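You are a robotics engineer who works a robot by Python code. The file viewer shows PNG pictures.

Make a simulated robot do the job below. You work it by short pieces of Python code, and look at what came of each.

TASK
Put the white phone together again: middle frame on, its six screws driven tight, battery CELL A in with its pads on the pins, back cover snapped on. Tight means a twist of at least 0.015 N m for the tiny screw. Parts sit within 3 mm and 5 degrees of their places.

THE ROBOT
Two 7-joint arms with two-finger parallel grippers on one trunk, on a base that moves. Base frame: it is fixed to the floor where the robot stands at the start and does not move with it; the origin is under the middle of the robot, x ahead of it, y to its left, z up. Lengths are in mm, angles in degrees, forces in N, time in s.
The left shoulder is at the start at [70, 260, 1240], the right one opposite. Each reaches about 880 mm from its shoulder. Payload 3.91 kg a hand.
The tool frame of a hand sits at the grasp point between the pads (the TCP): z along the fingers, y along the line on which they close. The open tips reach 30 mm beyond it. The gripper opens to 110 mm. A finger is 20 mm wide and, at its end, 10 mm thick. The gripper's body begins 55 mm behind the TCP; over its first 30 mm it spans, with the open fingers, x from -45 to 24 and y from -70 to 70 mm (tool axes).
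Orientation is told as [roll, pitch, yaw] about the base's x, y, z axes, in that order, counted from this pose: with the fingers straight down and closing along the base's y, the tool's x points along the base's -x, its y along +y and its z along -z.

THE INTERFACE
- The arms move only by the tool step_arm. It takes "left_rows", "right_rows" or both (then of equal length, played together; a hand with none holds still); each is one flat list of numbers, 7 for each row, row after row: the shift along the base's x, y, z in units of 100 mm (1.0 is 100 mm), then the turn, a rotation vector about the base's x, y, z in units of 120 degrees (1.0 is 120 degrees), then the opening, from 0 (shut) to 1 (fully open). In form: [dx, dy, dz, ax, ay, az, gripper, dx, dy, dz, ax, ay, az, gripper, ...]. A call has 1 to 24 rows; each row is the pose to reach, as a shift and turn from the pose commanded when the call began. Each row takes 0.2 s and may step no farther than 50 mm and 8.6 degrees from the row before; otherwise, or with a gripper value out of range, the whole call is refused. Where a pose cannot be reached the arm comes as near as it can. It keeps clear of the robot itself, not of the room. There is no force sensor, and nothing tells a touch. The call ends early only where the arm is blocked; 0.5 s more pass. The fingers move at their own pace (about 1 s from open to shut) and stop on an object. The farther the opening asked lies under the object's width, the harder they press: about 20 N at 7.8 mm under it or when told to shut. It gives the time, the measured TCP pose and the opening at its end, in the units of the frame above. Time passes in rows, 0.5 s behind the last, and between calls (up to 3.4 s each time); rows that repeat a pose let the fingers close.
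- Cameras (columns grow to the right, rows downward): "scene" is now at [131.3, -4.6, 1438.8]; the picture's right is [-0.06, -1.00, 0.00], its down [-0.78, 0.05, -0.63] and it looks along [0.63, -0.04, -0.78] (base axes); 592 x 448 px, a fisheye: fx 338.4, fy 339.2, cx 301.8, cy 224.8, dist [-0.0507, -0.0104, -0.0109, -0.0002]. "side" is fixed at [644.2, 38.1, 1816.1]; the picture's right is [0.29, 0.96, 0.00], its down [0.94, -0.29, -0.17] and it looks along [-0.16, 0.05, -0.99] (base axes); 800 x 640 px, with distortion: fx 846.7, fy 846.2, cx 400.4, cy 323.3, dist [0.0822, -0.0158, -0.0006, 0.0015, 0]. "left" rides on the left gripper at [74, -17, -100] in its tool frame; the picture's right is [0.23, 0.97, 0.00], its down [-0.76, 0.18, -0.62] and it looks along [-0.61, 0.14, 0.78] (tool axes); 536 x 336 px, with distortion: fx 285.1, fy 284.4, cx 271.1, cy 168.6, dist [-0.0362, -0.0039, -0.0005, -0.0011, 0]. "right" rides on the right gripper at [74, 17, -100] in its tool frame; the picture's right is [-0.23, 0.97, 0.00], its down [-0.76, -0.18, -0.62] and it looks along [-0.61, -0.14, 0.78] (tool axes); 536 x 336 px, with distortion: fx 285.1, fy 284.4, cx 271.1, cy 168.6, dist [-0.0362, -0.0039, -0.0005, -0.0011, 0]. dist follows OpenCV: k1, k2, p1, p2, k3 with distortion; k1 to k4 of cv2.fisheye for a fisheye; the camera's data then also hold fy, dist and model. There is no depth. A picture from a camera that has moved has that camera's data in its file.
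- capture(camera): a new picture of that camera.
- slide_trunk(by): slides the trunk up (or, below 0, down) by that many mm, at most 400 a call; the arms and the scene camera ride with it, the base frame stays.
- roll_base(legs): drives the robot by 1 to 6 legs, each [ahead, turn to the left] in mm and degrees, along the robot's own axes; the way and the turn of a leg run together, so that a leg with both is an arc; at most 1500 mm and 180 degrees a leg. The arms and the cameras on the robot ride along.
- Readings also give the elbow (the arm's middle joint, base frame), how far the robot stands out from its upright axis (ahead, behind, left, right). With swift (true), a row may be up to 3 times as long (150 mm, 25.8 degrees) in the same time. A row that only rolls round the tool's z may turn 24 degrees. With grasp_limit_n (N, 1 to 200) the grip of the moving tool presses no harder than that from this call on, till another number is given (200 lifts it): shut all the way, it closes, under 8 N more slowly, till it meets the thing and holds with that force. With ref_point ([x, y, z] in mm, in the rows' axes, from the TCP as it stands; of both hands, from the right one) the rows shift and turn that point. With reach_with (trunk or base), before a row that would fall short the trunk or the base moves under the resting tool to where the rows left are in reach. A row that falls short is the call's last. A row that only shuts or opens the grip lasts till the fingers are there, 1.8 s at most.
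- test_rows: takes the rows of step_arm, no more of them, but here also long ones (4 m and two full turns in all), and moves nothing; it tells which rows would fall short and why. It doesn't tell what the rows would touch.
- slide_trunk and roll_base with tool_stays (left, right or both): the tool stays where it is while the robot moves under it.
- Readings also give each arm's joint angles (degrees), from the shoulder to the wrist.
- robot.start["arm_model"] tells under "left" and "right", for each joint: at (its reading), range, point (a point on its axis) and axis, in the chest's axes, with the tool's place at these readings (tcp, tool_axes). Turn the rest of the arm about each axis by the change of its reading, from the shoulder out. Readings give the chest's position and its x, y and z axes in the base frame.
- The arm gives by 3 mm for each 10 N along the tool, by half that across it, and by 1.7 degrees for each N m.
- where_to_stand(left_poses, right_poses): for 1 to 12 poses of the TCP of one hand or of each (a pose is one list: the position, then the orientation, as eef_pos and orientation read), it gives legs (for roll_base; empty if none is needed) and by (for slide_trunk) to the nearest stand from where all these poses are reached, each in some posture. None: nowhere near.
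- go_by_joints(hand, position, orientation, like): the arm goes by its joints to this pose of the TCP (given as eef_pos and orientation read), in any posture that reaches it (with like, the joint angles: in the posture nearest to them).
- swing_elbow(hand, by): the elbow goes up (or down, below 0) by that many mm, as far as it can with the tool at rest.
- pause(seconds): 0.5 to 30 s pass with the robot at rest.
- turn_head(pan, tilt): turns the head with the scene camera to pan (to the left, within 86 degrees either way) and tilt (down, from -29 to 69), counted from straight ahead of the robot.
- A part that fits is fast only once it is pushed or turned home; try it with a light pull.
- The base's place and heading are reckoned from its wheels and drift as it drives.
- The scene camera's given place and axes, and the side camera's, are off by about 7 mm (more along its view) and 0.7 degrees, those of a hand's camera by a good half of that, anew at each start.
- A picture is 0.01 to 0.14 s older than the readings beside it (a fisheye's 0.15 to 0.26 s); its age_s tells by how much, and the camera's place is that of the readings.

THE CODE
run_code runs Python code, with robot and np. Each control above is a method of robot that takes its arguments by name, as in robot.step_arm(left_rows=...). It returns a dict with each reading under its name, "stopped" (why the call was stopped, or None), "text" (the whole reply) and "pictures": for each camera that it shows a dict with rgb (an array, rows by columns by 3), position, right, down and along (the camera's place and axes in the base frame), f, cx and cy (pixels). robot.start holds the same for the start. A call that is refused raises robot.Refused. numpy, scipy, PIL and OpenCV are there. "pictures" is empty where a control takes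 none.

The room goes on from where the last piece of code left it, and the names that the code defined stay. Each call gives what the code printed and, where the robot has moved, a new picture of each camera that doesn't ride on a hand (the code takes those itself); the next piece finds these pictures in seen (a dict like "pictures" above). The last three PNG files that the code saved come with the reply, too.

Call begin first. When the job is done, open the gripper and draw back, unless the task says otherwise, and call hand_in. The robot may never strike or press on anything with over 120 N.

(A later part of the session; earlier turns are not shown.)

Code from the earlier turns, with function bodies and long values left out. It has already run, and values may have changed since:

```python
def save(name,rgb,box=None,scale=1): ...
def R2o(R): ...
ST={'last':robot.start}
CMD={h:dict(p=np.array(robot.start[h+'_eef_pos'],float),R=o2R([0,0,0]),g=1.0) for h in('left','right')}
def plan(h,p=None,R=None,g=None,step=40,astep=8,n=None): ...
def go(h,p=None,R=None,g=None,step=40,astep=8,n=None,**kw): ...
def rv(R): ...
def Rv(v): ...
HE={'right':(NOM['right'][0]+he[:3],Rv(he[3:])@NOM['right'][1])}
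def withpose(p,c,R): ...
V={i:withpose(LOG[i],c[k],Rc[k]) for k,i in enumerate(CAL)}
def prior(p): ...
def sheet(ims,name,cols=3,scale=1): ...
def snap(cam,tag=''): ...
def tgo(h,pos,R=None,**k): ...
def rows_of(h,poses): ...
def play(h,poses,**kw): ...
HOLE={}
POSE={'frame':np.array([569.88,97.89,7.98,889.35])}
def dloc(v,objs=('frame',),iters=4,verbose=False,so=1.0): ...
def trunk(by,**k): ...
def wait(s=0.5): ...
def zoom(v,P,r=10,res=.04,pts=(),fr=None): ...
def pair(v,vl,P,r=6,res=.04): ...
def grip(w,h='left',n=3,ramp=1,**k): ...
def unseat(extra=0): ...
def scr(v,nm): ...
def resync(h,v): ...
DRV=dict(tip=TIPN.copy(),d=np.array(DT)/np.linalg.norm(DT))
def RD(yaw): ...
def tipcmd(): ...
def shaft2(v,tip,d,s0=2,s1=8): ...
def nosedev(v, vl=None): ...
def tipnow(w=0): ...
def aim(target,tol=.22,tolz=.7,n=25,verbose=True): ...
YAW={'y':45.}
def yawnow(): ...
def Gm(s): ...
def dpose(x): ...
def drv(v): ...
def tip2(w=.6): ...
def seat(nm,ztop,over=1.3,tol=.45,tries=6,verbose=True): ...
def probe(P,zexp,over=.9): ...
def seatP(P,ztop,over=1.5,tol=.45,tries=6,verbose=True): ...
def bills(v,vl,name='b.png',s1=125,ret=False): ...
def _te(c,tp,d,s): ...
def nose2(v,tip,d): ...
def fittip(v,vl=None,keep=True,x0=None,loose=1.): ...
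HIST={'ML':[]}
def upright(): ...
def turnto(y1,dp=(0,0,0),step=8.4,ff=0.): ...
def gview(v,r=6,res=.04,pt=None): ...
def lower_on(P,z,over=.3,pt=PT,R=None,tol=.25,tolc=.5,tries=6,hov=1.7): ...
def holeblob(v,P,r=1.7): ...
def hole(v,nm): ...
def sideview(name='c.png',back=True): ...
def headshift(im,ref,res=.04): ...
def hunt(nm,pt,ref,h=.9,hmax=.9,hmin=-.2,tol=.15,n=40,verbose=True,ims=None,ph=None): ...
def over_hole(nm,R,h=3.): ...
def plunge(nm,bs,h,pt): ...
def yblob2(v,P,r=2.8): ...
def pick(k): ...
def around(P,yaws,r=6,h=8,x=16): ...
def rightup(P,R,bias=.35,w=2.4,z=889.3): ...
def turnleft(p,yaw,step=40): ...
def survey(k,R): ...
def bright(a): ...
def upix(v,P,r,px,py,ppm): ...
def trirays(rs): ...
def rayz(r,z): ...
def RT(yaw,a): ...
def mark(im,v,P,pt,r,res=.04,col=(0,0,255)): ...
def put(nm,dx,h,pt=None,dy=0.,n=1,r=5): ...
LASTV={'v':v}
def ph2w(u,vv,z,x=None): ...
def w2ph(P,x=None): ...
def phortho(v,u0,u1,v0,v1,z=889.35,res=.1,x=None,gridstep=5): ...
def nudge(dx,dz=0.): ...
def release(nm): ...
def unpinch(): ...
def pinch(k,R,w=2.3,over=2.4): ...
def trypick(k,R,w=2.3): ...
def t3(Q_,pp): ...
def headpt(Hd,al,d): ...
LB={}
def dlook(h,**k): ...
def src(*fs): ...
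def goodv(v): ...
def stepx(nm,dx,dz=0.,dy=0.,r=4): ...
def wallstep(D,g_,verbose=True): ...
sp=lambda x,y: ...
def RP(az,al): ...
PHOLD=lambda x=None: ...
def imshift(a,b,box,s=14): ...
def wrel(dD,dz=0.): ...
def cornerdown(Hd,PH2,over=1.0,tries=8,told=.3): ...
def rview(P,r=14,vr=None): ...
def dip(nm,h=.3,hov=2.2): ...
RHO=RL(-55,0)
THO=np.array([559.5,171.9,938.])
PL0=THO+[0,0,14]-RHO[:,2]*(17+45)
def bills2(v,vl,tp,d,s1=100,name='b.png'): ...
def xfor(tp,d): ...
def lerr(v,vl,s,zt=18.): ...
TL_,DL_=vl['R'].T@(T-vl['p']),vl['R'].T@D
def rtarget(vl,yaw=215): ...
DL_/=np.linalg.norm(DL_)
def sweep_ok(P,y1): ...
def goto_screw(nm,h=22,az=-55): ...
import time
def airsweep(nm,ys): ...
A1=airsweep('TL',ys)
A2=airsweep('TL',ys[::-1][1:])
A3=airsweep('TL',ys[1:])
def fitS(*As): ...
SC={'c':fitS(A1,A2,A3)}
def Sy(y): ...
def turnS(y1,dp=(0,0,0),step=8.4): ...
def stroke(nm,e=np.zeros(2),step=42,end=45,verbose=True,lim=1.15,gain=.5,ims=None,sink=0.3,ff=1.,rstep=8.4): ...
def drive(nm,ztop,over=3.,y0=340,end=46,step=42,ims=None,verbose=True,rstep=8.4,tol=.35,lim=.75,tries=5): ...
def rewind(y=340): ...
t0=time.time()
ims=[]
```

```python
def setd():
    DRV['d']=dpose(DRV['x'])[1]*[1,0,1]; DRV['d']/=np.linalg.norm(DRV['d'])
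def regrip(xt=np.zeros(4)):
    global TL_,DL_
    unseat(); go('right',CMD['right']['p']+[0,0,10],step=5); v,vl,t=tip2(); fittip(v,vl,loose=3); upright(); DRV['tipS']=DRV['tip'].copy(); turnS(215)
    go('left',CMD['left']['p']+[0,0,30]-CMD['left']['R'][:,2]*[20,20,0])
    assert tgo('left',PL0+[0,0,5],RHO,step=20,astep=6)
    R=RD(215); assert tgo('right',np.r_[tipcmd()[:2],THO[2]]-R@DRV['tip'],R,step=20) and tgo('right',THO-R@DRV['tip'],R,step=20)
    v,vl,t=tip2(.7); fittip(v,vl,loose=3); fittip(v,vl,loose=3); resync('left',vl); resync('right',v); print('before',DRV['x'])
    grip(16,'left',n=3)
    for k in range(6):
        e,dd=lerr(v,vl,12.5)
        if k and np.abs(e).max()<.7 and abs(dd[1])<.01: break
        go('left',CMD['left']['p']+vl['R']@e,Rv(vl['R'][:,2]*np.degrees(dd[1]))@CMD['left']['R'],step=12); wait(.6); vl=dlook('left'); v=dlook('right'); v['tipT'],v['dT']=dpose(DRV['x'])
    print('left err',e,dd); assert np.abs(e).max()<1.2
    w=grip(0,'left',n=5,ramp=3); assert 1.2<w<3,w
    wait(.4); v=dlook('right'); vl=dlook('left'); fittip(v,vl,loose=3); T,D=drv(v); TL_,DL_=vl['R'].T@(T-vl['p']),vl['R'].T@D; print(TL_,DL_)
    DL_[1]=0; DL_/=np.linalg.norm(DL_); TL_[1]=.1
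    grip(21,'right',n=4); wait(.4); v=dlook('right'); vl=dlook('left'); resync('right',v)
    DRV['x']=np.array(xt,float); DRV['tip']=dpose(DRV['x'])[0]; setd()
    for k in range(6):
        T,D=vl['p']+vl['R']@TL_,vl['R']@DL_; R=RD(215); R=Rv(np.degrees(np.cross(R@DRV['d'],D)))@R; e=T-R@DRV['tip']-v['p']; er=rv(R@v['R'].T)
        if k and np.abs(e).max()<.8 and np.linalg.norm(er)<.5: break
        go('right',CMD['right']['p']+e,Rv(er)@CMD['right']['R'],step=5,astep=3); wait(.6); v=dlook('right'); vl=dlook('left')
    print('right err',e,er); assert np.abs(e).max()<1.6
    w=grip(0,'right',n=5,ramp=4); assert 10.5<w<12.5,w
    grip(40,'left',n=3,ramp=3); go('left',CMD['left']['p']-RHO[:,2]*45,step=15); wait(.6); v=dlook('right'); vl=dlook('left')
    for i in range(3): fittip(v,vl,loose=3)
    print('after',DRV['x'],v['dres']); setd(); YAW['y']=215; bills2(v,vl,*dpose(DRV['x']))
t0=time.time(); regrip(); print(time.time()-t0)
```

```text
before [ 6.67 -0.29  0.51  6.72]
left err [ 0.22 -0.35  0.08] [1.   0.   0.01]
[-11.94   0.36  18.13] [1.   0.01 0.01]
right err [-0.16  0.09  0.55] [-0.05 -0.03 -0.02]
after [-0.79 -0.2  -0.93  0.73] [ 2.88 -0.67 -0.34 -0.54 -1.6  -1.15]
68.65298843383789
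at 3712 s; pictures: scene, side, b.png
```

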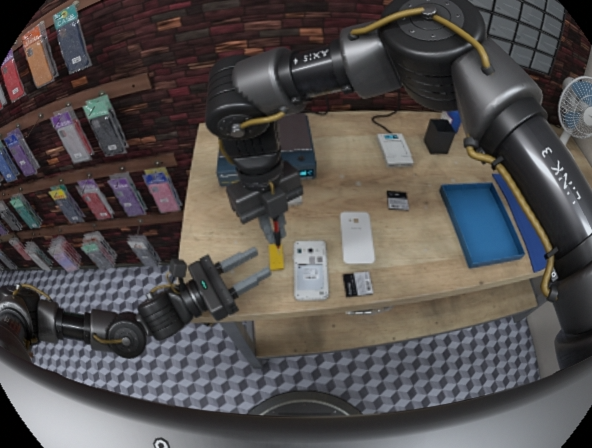

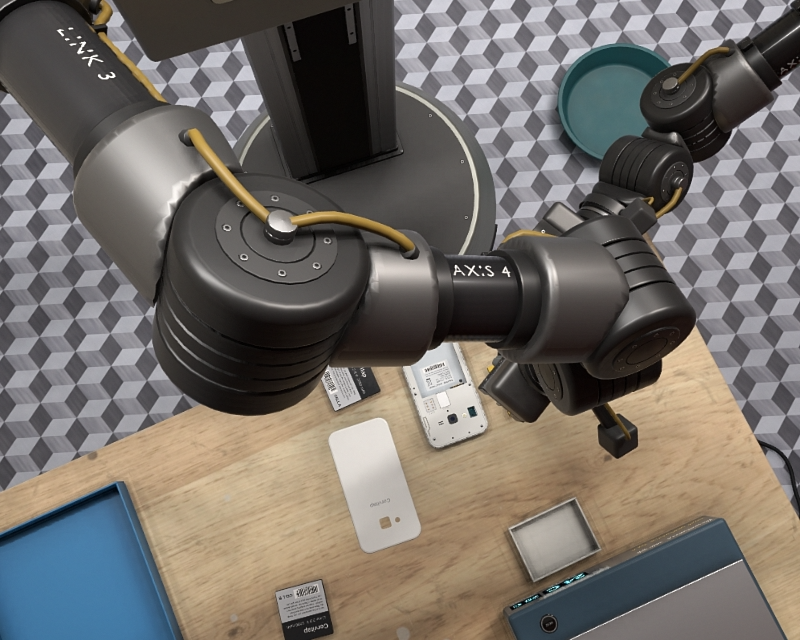

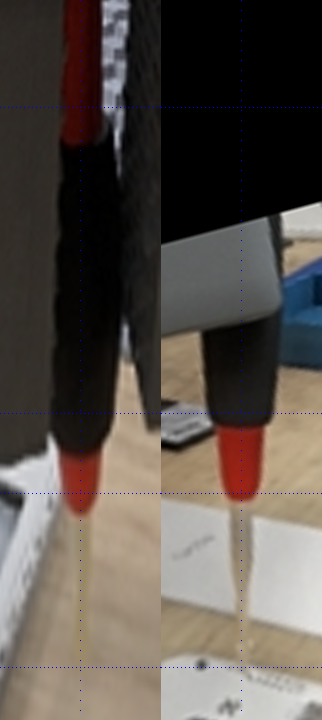

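```python
v,vl,t=goto_screw('TL')
def fast(h,iters=2):
    p=snap(h);tp,tR,_=prior(p);t,Rh=HE[h];R=LB[h][1]@tR
    try: o=dloc(withpose(p,tp+LB[h][0]+R@t,R@Rh),iters=iters)
    except (ValueError,np.linalg.LinAlgError): o=None
    if not goodv(o): return dlook(h)
    LB[h]=(.5*LB[h][0]+.5*(o['p']-tp),Rv(.5*rv(o['R']@tR.T@LB[h][1].T))@LB[h][1]); return o
for f,nm in [(lambda:snap('right'),'snap'),(lambda:dlook('right'),'dlook'),(lambda:fast('right'),'fast2'),(lambda:fast('right',3),'fast3'),(lambda:fittip(v,vl),'fit'),(lambda:wait(.4),'wait')]:
    t0=time.time(); o=f(); print(nm,round(time.time()-t0,2),(o['p'],o['cnt'],o['obj']['frame']) if isinstance(o,dict) and 'cnt' in o else '')
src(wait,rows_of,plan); print(len(V))
```

```text
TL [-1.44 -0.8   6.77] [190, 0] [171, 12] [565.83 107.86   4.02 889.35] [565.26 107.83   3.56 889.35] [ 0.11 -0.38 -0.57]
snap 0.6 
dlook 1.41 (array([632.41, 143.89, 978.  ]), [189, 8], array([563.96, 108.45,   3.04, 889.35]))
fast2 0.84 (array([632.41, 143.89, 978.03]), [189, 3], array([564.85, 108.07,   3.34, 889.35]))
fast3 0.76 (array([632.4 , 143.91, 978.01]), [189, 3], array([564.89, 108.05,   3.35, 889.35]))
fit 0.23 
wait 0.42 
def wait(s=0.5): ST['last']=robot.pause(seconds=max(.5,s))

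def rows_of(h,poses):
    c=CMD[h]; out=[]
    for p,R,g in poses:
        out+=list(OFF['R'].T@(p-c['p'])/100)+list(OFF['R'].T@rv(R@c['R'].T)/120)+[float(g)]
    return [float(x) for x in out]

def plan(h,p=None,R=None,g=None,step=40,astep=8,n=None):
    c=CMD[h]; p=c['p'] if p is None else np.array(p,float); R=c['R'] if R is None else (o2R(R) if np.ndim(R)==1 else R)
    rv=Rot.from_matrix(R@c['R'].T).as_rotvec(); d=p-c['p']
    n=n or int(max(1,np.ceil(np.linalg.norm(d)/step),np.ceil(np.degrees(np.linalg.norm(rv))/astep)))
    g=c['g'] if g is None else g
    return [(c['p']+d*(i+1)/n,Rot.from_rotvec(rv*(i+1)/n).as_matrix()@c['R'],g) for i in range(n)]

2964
at 3718 s; pictures: scene, side
```

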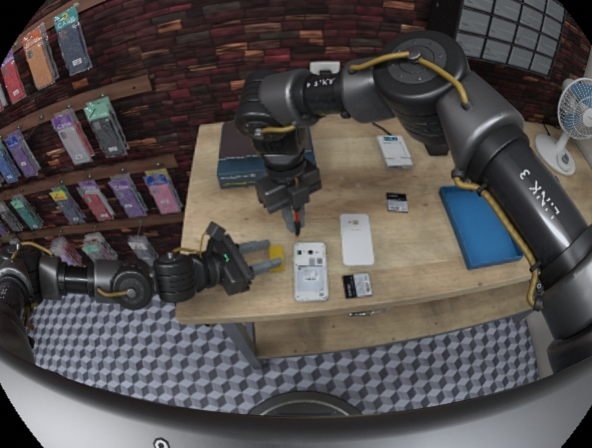

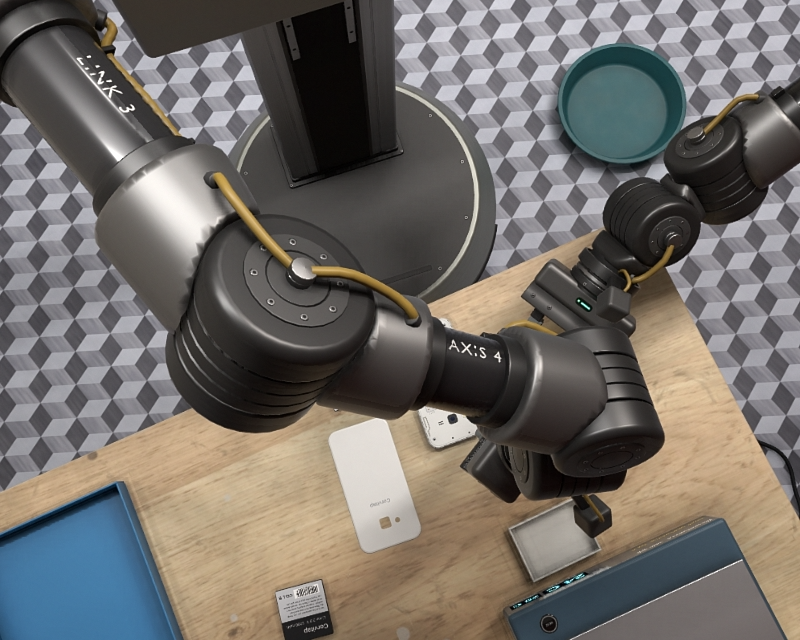

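```python
def refind(h='left',rng=(0,-1.5,1.5,-3,3)):
    x0=POSE['frame'].copy();best=None;v0=dlook(h)
    for dx in rng:
        for dy in rng[:3]:
            POSE['frame']=x0+[dx,dy,0,0]
            try: o=dloc(v0,iters=4)
            except Exception: continue
            if best is None or o['cnt'][1]>best['cnt'][1]: best=o
            if best['cnt'][1]>=30: break
        if best['cnt'][1]>=30: break
    POSE['frame']=best['obj']['frame'].copy()
    for i in range(2): o=dloc(v0); POSE['frame']=o['obj']['frame'].copy()
    print('refind',POSE['frame'],o['cnt']); return o
vl=refind(); v,vl,t=tip2(); print(v['cnt'],vl['cnt'],v['obj']['frame'],vl['obj']['frame'])
save('a.png',phortho(vl,-70,70,-40,40,res=.15),None,1.2)
```

```text
refind [564.08 107.86   3.41 889.35] [171, 43]
[193, 9] [171, 42] [564.   108.45   2.95 889.35] [564.07 107.84   3.41 889.35]
at 3718 s; pictures: scene, side, a.png
```

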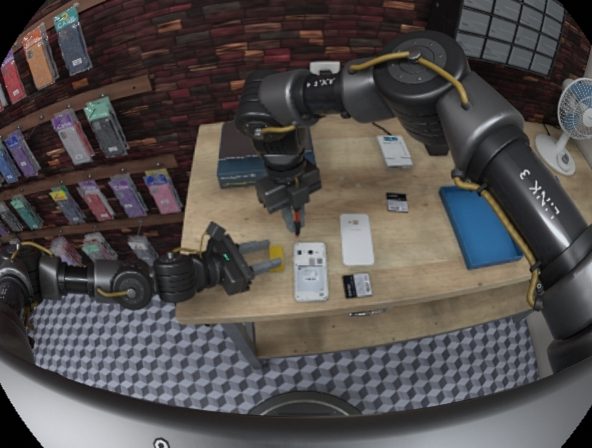

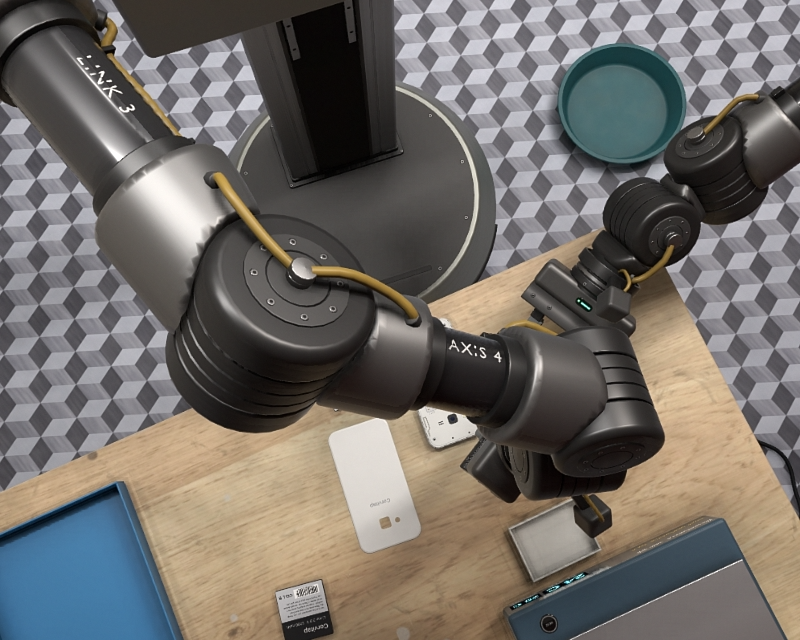

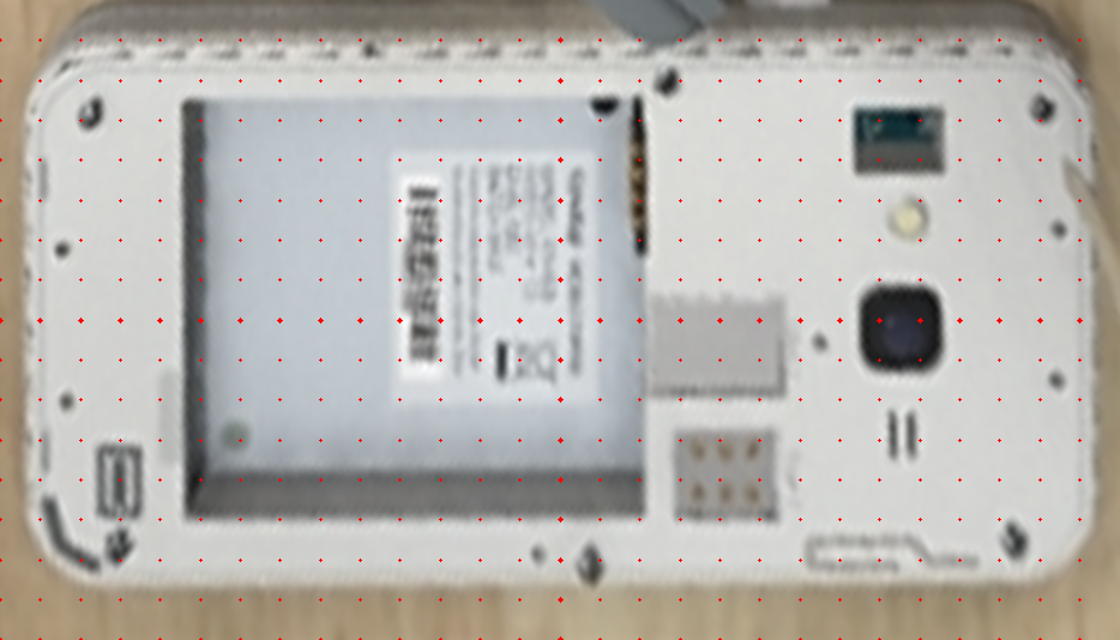

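```python
class KF:
    def __init__(s,c=None):
        s.m=np.zeros((5,3)); s.P=np.diag([3.,.6,.6,.3,.3])**2
        if c is not None: s.m[1:len(c)]=c[1:]
    def h(s,y): y=np.radians(y); return np.array([1,np.cos(y),np.sin(y),np.cos(2*y),np.sin(2*y)])
    def b(s,y): return s.h(y)@s.m
    def up(s,y,z,sd=.55,axes=(1,1,1),cov=True):
        s.P[0,0]+=.04**2; h=s.h(y); K=s.P@h/(h@s.P@h+sd**2); s.m+=np.outer(K,(z-s.b(y))*np.array(axes))
        if cov: s.P-=np.outer(K,h@s.P)
BM={'k':KF(SC['c'])}; LOG=[]
def meas2(w=.5):
    wait(w); v=fast('right'); vl=fast('left')
    if vl['cnt'][1]<22: vl=refind(); v=fast('right')
    POSE['frame']=vl['obj']['frame'].copy(); fittip(v,vl); return v,vl,drv(v)[0]
def pose_to(P,y): R=RD(y); return (P-BM['k'].b(y)-R@DRV['tip'],R,0.)
def air(P,y=None,step=8.4):
    y0=yawnow(); y=y0 if y is None else y; P0=tipcmd()+BM['k'].b(y0); n=max(1,int(np.ceil(abs(y-y0)/step)),int(np.ceil(np.linalg.norm(P-P0)/10)))
    ok=play('right',[pose_to(P0+(P-P0)*(i+1)/n,y0+(y-y0)*(i+1)/n) for i in range(n)]); assert ok; YAW['y']=y
def seat2(nm,ztop,over,tol=.33,n=30,G=None):
    k=BM['k']; G=scr(LASTV['r'],nm) if G is None else G
    for i in range(n):
        air(np.r_[G[:2],ztop+(1.45 if i%2==0 else .45)]); v,vl,t=meas2(); G=scr(v,nm); e=(t-G)[:2]
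        k.up(yawnow(),t-tipcmd(),axes=(1,1,1 if t[2]>ztop+.25 else 0))
        if np.hypot(*e)<tol*(1+i/20) and ztop-.35<t[2]<ztop+1.5: break
    air(np.r_[G[:2]-.3*e,ztop-over]); v,vl,t=meas2(); LASTV['r']=v
    return v,vl,t,i+1
def run(nm,ztop,over=2.4,y0=340,end=130,step=30,rstep=5,lim=.7,ims=None,verbose=True,tmax=420):
    k=BM['k'];t0=time.time();G=scr(LASTV['r'],nm);good=0;zs=[]
    if yawnow()<y0-1:
        air(np.r_[G[:2],ztop+3.5]); setd(); air(np.r_[G[:2],ztop+3.5])
        for y in np.linspace(yawnow(),y0,4)[1:]:
            air(np.r_[G[:2],ztop+3.5],y); v,vl,t=meas2(); k.up(y,t-tipcmd()); LASTV['r']=v
    seated=False; line=''
    while yawnow()>end+5 and time.time()-t0<tmax:
        if not seated:
            v,vl,t,n=seat2(nm,ztop,over); e=(t-scr(v,nm))[:2]; seated=np.hypot(*e)<.5; line+=' [s%d %.1f,%.1f %.2f]'%(n,*e,t[2])
            if not seated: continue
        y=max(end,yawnow()-step); G=scr(v,nm); air(np.r_[G[:2]-.4*e,ztop-over],y,step=rstep); v,vl,t=meas2(); LASTV['r']=v; e=(t-scr(v,nm))[:2]
        k.up(y,t-tipcmd()+np.r_[0*e,0],sd=1.3,axes=(1,1,0),cov=False)
        LOG.append((nm,y,*e,t[2],*DRV['x'],vl['obj']['frame'][2],ST['last']['chest position'][2])); line+=' %d:(%.1f,%.1f %.2f)'%(y,*e,t[2])
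        if ims is not None: ims.append(np.vstack(pair(v,vl,scr(v,nm)+[0,0,1],4,.04)))
        if np.hypot(*e)>lim: seated=False
        else: good+=step; zs.append(t[2])
    if verbose: print(line); print('   good',good,'z',np.round(np.mean(zs),2) if zs else None,'x',DRV['x'],POSE['frame'][:3],ST['last']['chest position'][2],round(time.time()-t0))
    return np.mean(zs) if zs else ztop,good
LASTV['r']=v; BM['k'].up(yawnow(),t-tipcmd()); setd(); ims=[]
zt_=890.6
for i in range(2): z_,g_=run('TL',zt_,ims=ims,tmax=220); zt_=z_-.1
sheet(ims,'a.png',7,.9)
```

```text
refind [564.16 107.98   3.38 889.35] [167, 42]
 [s8 0.7,-0.2 890.76] [s6 0.1,0.5 890.52] [s5 -0.1,-0.2 890.81] 310:(-0.2,0.1 890.78) 280:(0.9,0.5 889.93) [s6 -0.4,0.1 890.29] 250:(0.8,-0.0 890.40) [s14 0.5,-0.2 890.35] [s10 -0.2,-0.4 890.46] 220:(0.0,0.1 890.51)
   good 60 z 890.65 x [ 1.3   0.04 -0.88  3.1 ] [564.17 108.02   3.39] 1324.4 228
 [s7 -0.2,1.2 890.71] [s4 0.0,0.1 890.66] 310:(-0.2,-0.5 890.12) 280:(-0.0,-0.3 889.55) 250:(-0.5,0.1 889.61) 220:(-0.3,0.7 890.02) [s1 -0.2,0.2 890.30] 190:(0.3,-0.3 890.23) 160:(0.7,-0.5 890.35) [s2 0.3,-0.4 890.36] 130:(0.1,-0.0 890.26)
   good 150 z 889.95 x [ 5.5   0.67 -1.5   7.86] [564.14 108.22   3.29] 1330.8 119
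at 3827 s; pictures: scene, side, a.png
```

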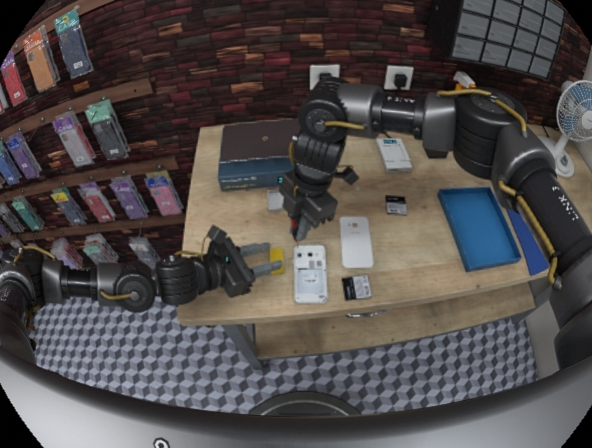

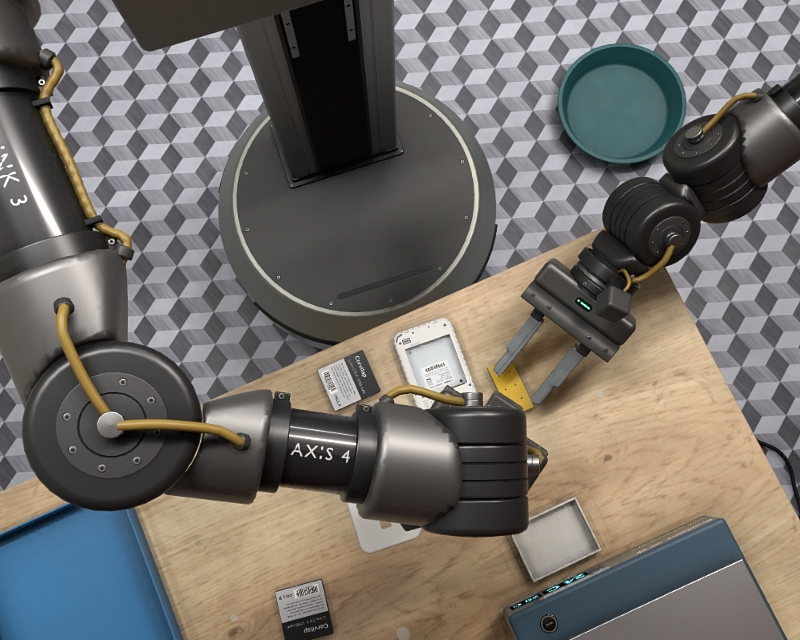

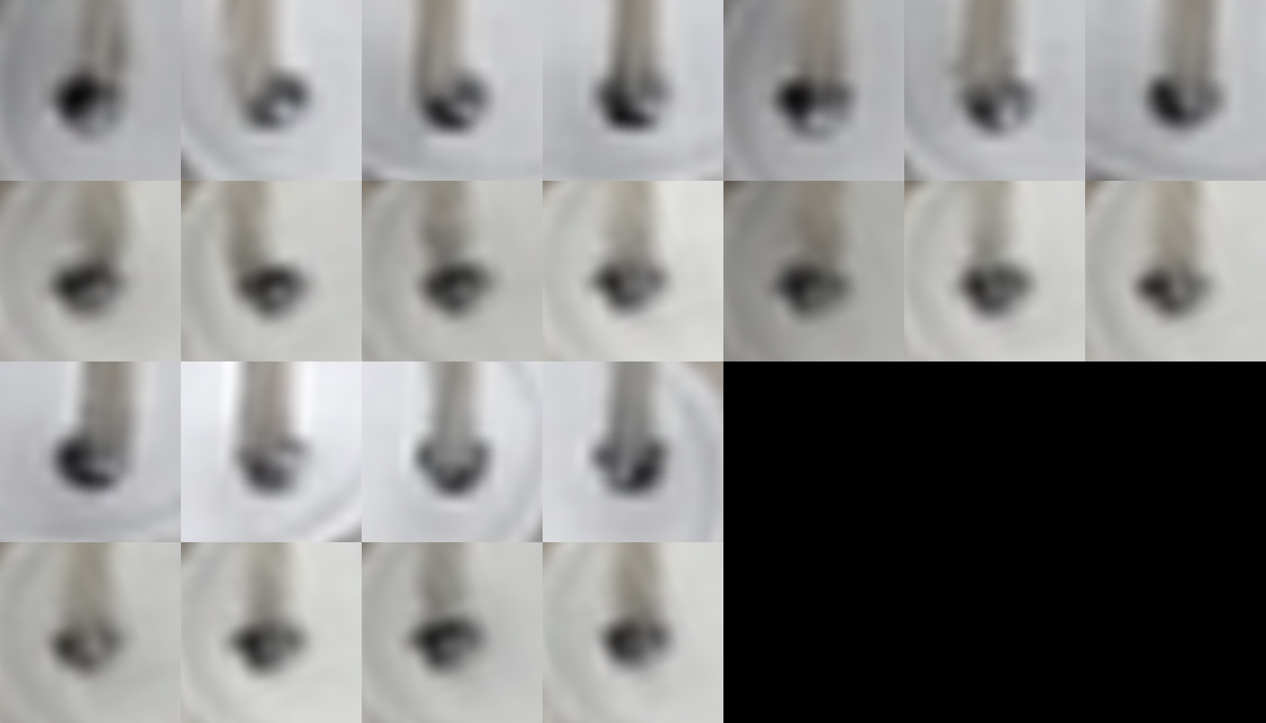

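```python
print(np.array([l[1:] for l in LOG]).round(2))
G=scr(LASTV['r'],'TL'); air(np.r_[G[:2],898]); v,vl,t=meas2(); fittip(v,vl,loose=3); print(DRV['x'],v['dres'],t,tipcmd(),BM['k'].m.round(2))
sheet([bright(zoom(vl,scr(vl,k)+[0,0,.5],4,.025,[scr(vl,k)])[0]) for k in ('TL','ML','MR','TR')],'a.png',4,1.1); bills2(v,vl,*dpose(DRV['x']))
print(ST['last']['right_joint angles'],ST['last']['text'][:600])
```

```text
Traceback (most recent call last):
  File "code255", line 1, in <module>
    print(np.array([l[1:] for l in LOG]).round(2))
                    ~^^^^
KeyError: slice(1, None, None)
at 3827 s; pictures: none, as the robot has not moved
```

```python
print(np.array([l[1:] for l in LOG if isinstance(l,tuple)]).round(2))
G=scr(LASTV['r'],'TL'); air(np.r_[G[:2],898]); v,vl,t=meas2(); fittip(v,vl,loose=3); print(DRV['x'],v['dres'],t,tipcmd(),BM['k'].m.round(2))
sheet([bright(zoom(vl,scr(vl,k)+[0,0,.5],4,.025,[scr(vl,k)])[0]) for k in ('TL','ML','MR','TR')],'a.png',4,1.1); bills2(v,vl,*dpose(DRV['x']))
print(ST['last']['right_joint angles'],ST['last']['text'][:600])
```

```text
[[ 310.     -0.17    0.12  890.78    0.38   -0.31   -0.54    1.5     3.41 1325.4 ]
 [ 280.      0.89    0.48  889.93    0.77    0.17   -1.23    2.35    3.44 1325.4 ]
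 [ 250.      0.75   -0.02  890.4     1.2     0.11   -1.29    2.58    3.35 1322.5 ]
 [ 220.      0.04    0.14  890.51    1.3     0.04   -0.88    3.1     3.39 1324.4 ]
 [ 310.     -0.17   -0.5   890.12    2.76    0.24   -1.5     4.41    3.38 1330.8 ]
 [ 280.     -0.01   -0.26  889.55    1.66    0.82   -2.16    5.34    3.35 1334.2 ]
 [ 250.     -0.55    0.12  889.61    1.91    0.92   -2.05    5.87    3.35 1328.1 ]
 [ 220.     -0.32    0.7   890.02    2.8     0.56   -1.79    6.26    3.32 1326.9 ]
 [ 190.      0.3    -0.27  890.23    2.13    0.48   -1.43    6.67    3.34 1331.3 ]
 [ 160.      0.67   -0.46  890.35    4.39    0.17   -1.72    7.19    3.34 1330.8 ]
 [ 130.      0.1    -0.01  890.26    5.5     0.67   -1.5     7.86    3.29 1330.8 ]]
[ 5.28  0.53 -1.83  7.6 ] [ 1.1  -0.15  0.85 -1.    1.14 -0.1 ] [622.98 137.78 898.08] [623.39 137.35 895.46] [[ 0.34  0.34  1.95]
 [ 1.4   0.25  0.02]
 [-0.02  1.29  0.41]
 [ 0.12 -0.05  0.17]
 [ 0.09 -0.28 -0.07]]
[83.8, 1.6, -100.6, 73.5, -70.5, 8.3, 34.4] time: 3828.1
left_eef_pos: [574.7, 204.9, 916.5]
left_orientation: [-0.2, 64.9, 124.9]
left_width: 40.1
left_joint angles: [47.9, 43.8, -100.5, 109.7, 12.0, -16.1, -128.2]
left_elbow: [381.8, 609.0, 1130.1]
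right_eef_pos: [627.2, 130.2, 973.7]
right_orientation: [0.2, -13.4, 129.9]
right_width: 11.2
right_joint angles: [83.8, 1.6, -100.6, 73.5, -70.5, 8.3, 34.4]
right_elbow: [567.4, -124.8, 1281.2]
trunk travel left (down, up): [-841.0, 99.0]
robot x, y, heading: [115.3, 100.0, 2.1]
stands out: [596.0, 284.0, 572.0, 323.0]
chest position: [113.8, 101.3, 1330.8]
chest axes: [[0.9994, 0.0341, -0
at 3828 s; pictures: scene, side, a.png, b.png
```

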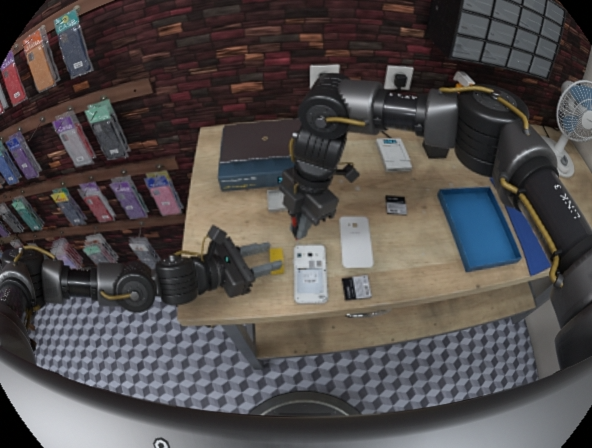

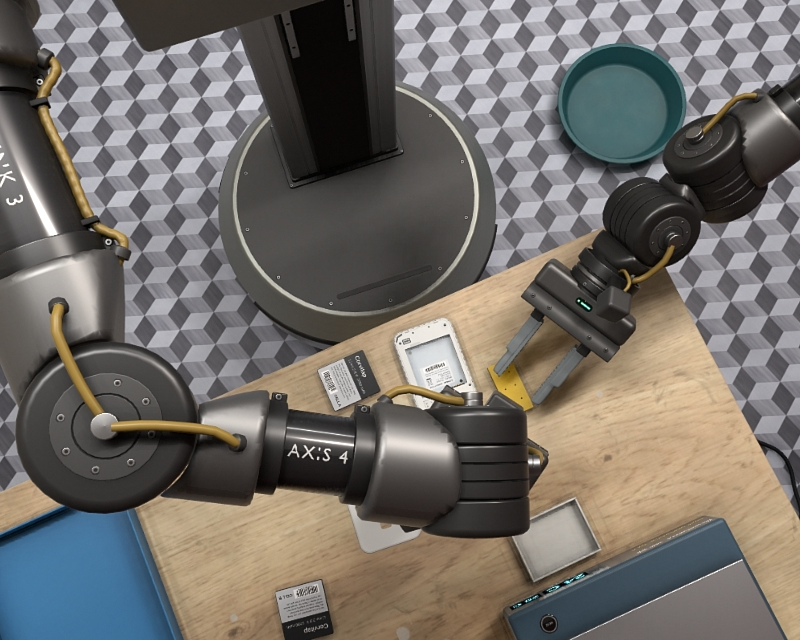

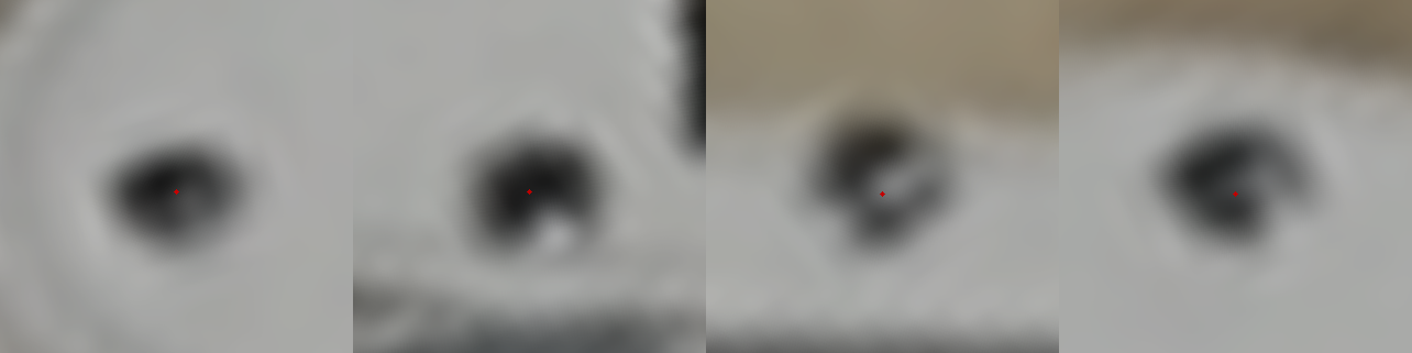

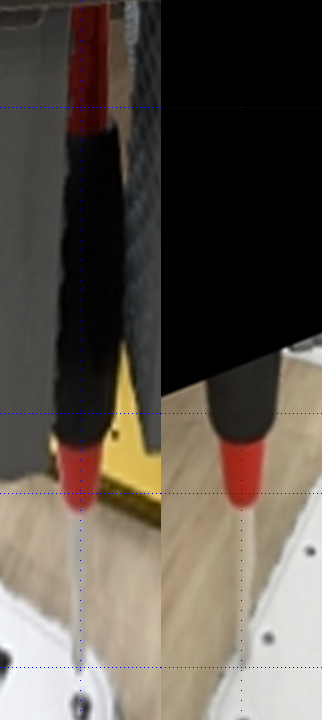

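```python
def probe2(Pf,z,over=1.0,tol=.35):
    k=BM['k']; v=LASTV['r']; air(np.r_[tipcmd()[:2]+k.b(yawnow())[:2],max(z+3,893.5)]); air(np.r_[Pf(v)[:2],max(z+3,893.5)])
    for i in range(20):
        air(np.r_[Pf(v)[:2],z+(1.6 if i%2==0 else .6)]); v,vl,t=meas2(); e=(t-Pf(v))[:2]; k.up(yawnow(),t-tipcmd(),axes=(1,1,1 if t[2]>z+.4 else 0))
        if np.hypot(*e)<tol: break
    air(np.r_[Pf(v)[:2],z-over]); v,vl,t=meas2(); LASTV['r']=v; return np.r_[(t-Pf(v))[:2],t[2]]
LASTV['r']=v; setd(); t0=time.time()
for nm,z,off in [('TL',890.3,(-4,-3)),('ML',889.7,(4,-2)),('TR',891.1,(-3,4))]:
    a=probe2(lambda v:scr(v,nm),z); b=probe2(lambda v:ph2w(HOLE[nm][0]+off[0],HOLE[nm][1]+off[1],0,v['obj']['frame']),890.1,tol=1.); print(nm,a,b,round(a[2]-b[2],2),DRV['x'])
air(tipcmd()+BM['k'].b(yawnow())+[0,0,7]); print(time.time()-t0)
```

```text
TL [ -0.14  -0.23 890.44] [ -0.11   1.87 889.97] 0.48 [ 5.7   0.87 -1.31  8.1 ]
ML [  0.2   -0.15 889.62] [  1.07  -0.8  889.8 ] -0.18 [ 6.18  0.81 -1.89  7.82]
TR [  0.2    1.12 891.18] [ -0.55   0.09 889.82] 1.36 [ 7.2   0.95 -1.99  8.02]
160.96118688583374
at 3884 s; pictures: scene, side
```

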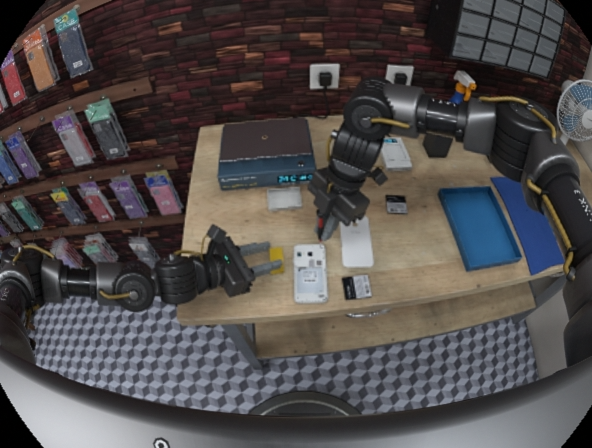

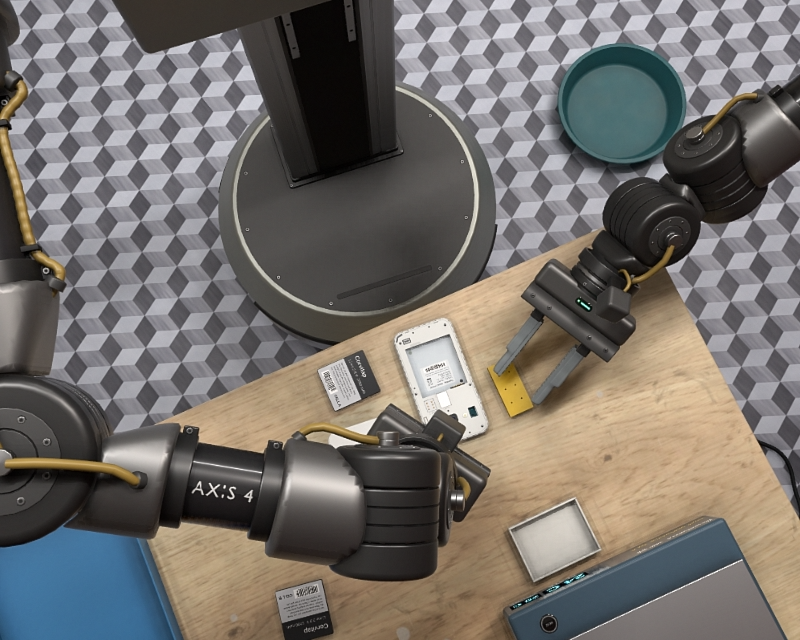

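```python
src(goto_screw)
t0=time.time(); regrip([5,0,3.5,9.]); print(time.time()-t0)
v,vl,t=goto_screw('TL'); LASTV['r']=v; old=BM['k']; BM['k']=KF(old.m); BM['k'].up(yawnow(),t-tipcmd()); ims=[]; DL=[]
z_,g_=run('TL',890.5,over=3.2,ims=ims,tmax=250)
sheet(ims,'a.png',7,.9)
```

```text
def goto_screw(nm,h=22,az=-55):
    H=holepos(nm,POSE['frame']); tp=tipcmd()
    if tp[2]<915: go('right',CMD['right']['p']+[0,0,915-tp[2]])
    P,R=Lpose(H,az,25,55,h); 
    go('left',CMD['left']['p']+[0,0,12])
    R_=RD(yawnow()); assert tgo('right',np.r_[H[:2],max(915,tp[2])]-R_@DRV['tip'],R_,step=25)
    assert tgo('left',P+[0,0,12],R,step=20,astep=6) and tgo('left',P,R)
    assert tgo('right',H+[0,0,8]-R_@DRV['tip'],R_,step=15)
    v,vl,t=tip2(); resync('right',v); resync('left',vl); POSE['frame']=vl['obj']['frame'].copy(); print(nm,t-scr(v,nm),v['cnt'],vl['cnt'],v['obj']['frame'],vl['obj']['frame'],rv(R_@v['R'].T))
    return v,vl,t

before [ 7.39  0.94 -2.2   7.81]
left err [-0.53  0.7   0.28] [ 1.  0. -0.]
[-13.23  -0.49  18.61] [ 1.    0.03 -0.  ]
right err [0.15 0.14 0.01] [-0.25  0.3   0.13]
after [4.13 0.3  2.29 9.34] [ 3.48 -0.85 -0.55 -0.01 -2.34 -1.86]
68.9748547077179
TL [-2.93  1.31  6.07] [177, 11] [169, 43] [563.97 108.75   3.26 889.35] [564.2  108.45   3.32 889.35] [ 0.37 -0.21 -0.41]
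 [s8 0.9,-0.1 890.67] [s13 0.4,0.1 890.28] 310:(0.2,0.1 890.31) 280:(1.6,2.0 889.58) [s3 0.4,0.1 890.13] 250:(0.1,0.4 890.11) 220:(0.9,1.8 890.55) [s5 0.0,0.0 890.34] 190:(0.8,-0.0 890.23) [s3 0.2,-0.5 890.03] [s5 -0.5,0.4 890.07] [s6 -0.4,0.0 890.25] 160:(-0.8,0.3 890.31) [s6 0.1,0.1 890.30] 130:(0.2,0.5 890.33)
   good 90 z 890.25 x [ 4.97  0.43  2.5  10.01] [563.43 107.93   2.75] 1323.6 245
at 3998 s; pictures: scene, side, b.png, a.png
```

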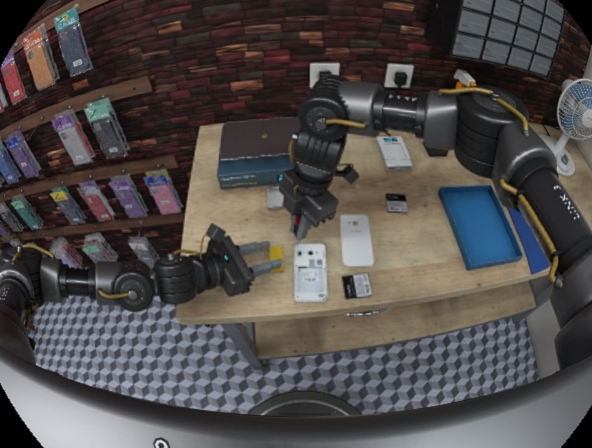

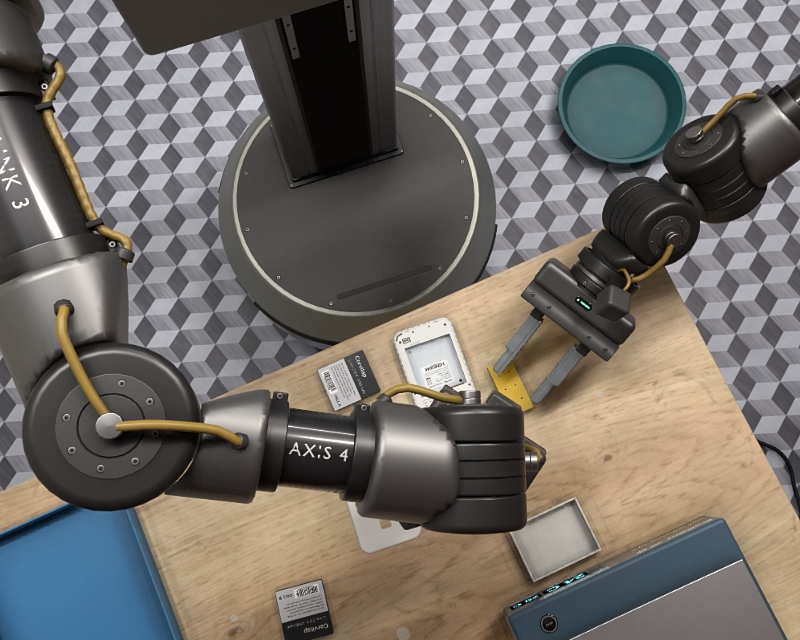

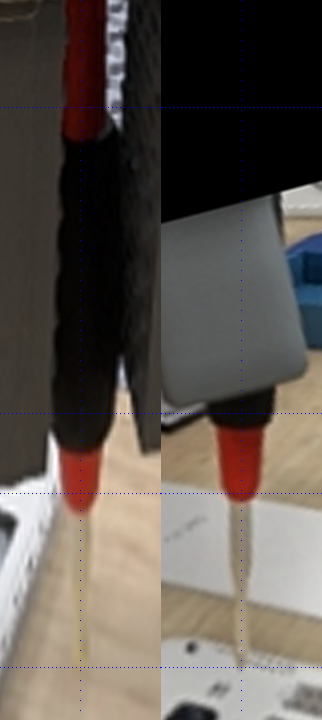

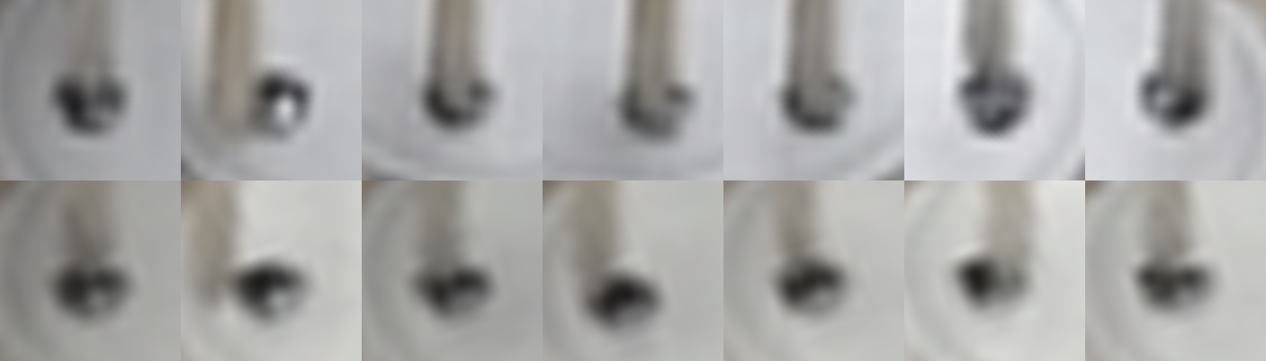

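```python
G=scr(LASTV['r'],'TL'); P=np.r_[G[:2],895.]; air(P); setd(); air(P,340); out=[]
for y in range(340,40,-15):
    air(P,y,step=5); v,vl,t=meas2(); r=ST['last']; out.append(np.r_[y,t-P,rv(v['R']@CMD['right']['R'].T)[:2],r['chest position'][2],r['right_joint angles']])
print(np.array(out).round(2))
for j in robot.start['arm_model']['right']['joints'] if isinstance(robot.start['arm_model']['right'],dict) and 'joints' in robot.start['arm_model']['right'] else [robot.start['arm_model']['right']]: print(j)
```

```text
[[ 340.     -0.04   -0.63   -0.02   -0.51   -0.47 1316.5    98.4   -12.7  -122.8    88.3   -63.3    -2.3  -147.3 ]
 [ 325.     -0.26   -0.24    0.1    -0.66   -0.28 1316.5    96.9   -14.3  -121.2    83.6   -67.8     0.6  -135.6 ]
 [ 310.     -0.     -1.11   -0.67   -0.61    0.04 1316.5    95.2   -15.6  -119.8    78.2   -71.8     3.6  -124.6 ]
 [ 295.      0.22   -0.46    0.18   -0.48   -0.14 1315.2    95.    -17.5  -120.8    73.4   -72.9     8.5  -112.8 ]
 [ 280.      0.39   -1.57   -0.53   -0.6     0.05 1315.2    93.2   -18.2  -119.4    67.4   -76.4    11.5  -103.3 ]
 [ 265.     -0.06   -0.78    0.37   -0.6     0.19 1317.5    92.8   -19.4  -120.6    62.6   -76.8    16.4   -92.3 ]
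 [ 250.      0.17   -0.88   -0.66   -0.53    0.3  1322.     91.8   -20.   -121.8    58.    -76.7    20.8   -81.2 ]
 [ 235.     -0.25   -0.89   -0.04   -0.54    0.45 1322.1    91.7   -19.8  -122.7    55.5   -76.1    25.1   -69.  ]
 [ 220.     -0.07   -0.21   -0.81   -0.46    0.51 1322.     91.6   -18.8  -123.4    54.7   -74.1    28.6   -55.4 ]
 [ 205.      0.06    0.3    -0.18   -0.12    0.59 1322.     91.3   -16.2  -121.5    55.7   -72.9    29.2   -41.4 ]
 [ 190.      0.39    0.15   -0.49   -0.07    0.73 1319.8    90.6   -12.9  -117.9    57.7   -72.4    27.5   -27.1 ]
 [ 175.      0.33    0.99    0.49    0.01    0.5  1313.5    91.4    -9.4  -116.     62.6   -69.4    26.4   -10.  ]
 [ 160.      0.39   -0.19   -0.29    0.35    0.42 1313.5    89.3    -5.1  -110.1    66.3   -70.     20.9     4.7 ]
 [ 145.     -0.05   -0.      0.25    0.27    0.32 1313.5    87.3    -1.2  -104.9    70.8   -70.5    15.1    19.9 ]
 [ 130.     -0.19    0.24    0.51    0.22    0.23 1313.5    85.2     2.1  -100.4    75.4   -70.8     8.9    35.9 ]
 [ 115.      0.89   -1.53    0.28    0.52    0.31 1313.5    83.1     4.8   -96.6    79.8   -70.9     3.     51.4 ]
 [ 100.      1.12    0.53    0.36    0.58    0.06 1313.5    81.2     6.5   -93.7    83.6   -71.6    -3.     67.3 ]
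 [  85.      0.85    0.64    1.47    0.47   -0.32 1315.1    80.2     7.3   -92.4    87.2   -72.     -8.5    84.2 ]
 [  70.      1.19    0.62   -0.08    0.36   -0.23 1311.6    81.6     7.    -94.6    90.5   -71.1   -11.8   102.7 ]
 [  55.      1.14    1.11   -0.46    0.37   -0.26 1317.1    82.1     5.8   -97.     91.8   -70.7   -15.2   120.2 ]]
{'at': [118.05, 17.1, -84.15, 127.83, -83.65, 29.64, -156.14], 'range': [[-66.0, 170.0], [-23.0, 147.0], [-147.0, 147.0], [2.0, 144.0], [-84.0, 84.0], [-115.0, 115.0], [-172.0, 172.0]], 'point': [[69.8, -187.9, 0.1], [69.8, -260.3, 0.1], [165.5, -293.7, 51.1], [395.5, -342.1, 177.2], [338.6, -115.1, 170.3], [373.7, -99.6, 102.9], [373.7, -99.5, 47.9]], 'axis': [[0.0, -1.0, -0.0001], [0.4704, 0.0001, -0.8824], [0.8434, -0.2941, 0.4496], [-0.4944, -0.0974, 0.8638], [0.7951, 0.3509, 0.4947], [-0.4038, 0.9148, 0.0001], [0.0002, 0.0002, -1.0]], 'slides': [False, False, False, False, False, False, False], 'tcp': [373.7, -99.5, -87.1], 'tool_axes': [[-1.0, 0.0007, -0.0002], [0.0007, 1.0, 0.0002], [0.0002, 0.0002, -1.0]]}
at 4035 s; pictures: scene, side
```

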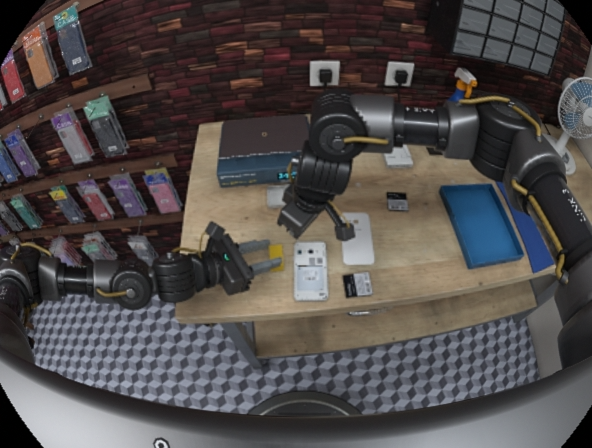

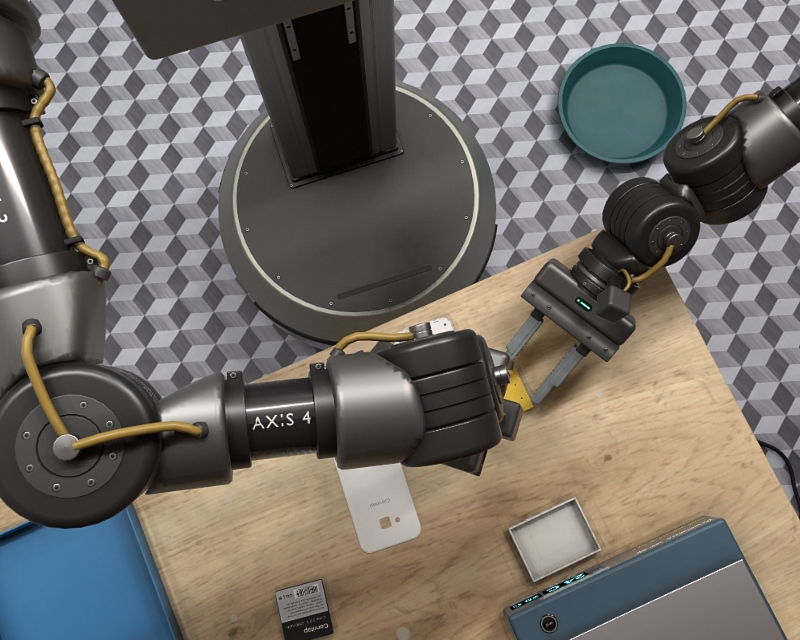

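```python
for o in out: BM['k'].up(o[0],o[1:4]+BM['k'].b(o[0])*0+(lambda y:y)(0)+KB(o[0])) if False else None
kb=BM['k']; bs_=[kb.b(o[0]).copy() for o in out]
for o,b in zip(out,bs_): kb.up(o[0],o[1:4]+b)
print(kb.m.round(2)); LASTV['r']=v; ims=[]
z_,g_=run('TL',890.25,over=3.2,end=46,step=30,rstep=1.25,ims=ims,tmax=330)
sheet(ims,'a.png',10,.8)
```

```text
[[ 1.75  0.01  1.03]
 [ 1.16  0.06 -0.06]
 [ 0.14  0.84 -0.02]
 [ 0.14  0.07  0.41]
 [ 0.04  0.13  0.05]]
refind [563.36 107.98   2.53 889.35] [165, 41]
refind [559.96 104.26   0.34 889.35] [166, 39]
 [s4 0.0,0.4 890.04] 310:(-0.0,-0.1 890.13) 280:(-0.1,1.0 889.80) [s4 -0.0,0.4 889.88] 250:(0.4,0.8 889.78) [s13 0.5,0.7 889.77] [s3 0.3,-0.0 889.92] 220:(0.4,0.5 890.32) 190:(0.5,-0.1 890.15) 160:(0.5,0.1 889.92) 130:(0.3,-0.2 889.91) 100:(0.4,-0.2 889.99) 70:(-0.7,0.4 889.81) [s3 0.2,-0.2 889.96] 46:(0.6,0.1 889.58)
   good 210 z 890.0 x [23.16 -0.27 -0.56 15.41] [559.96 104.26   0.34] 1314.1 220
at 4133 s; pictures: scene, side, a.png
```

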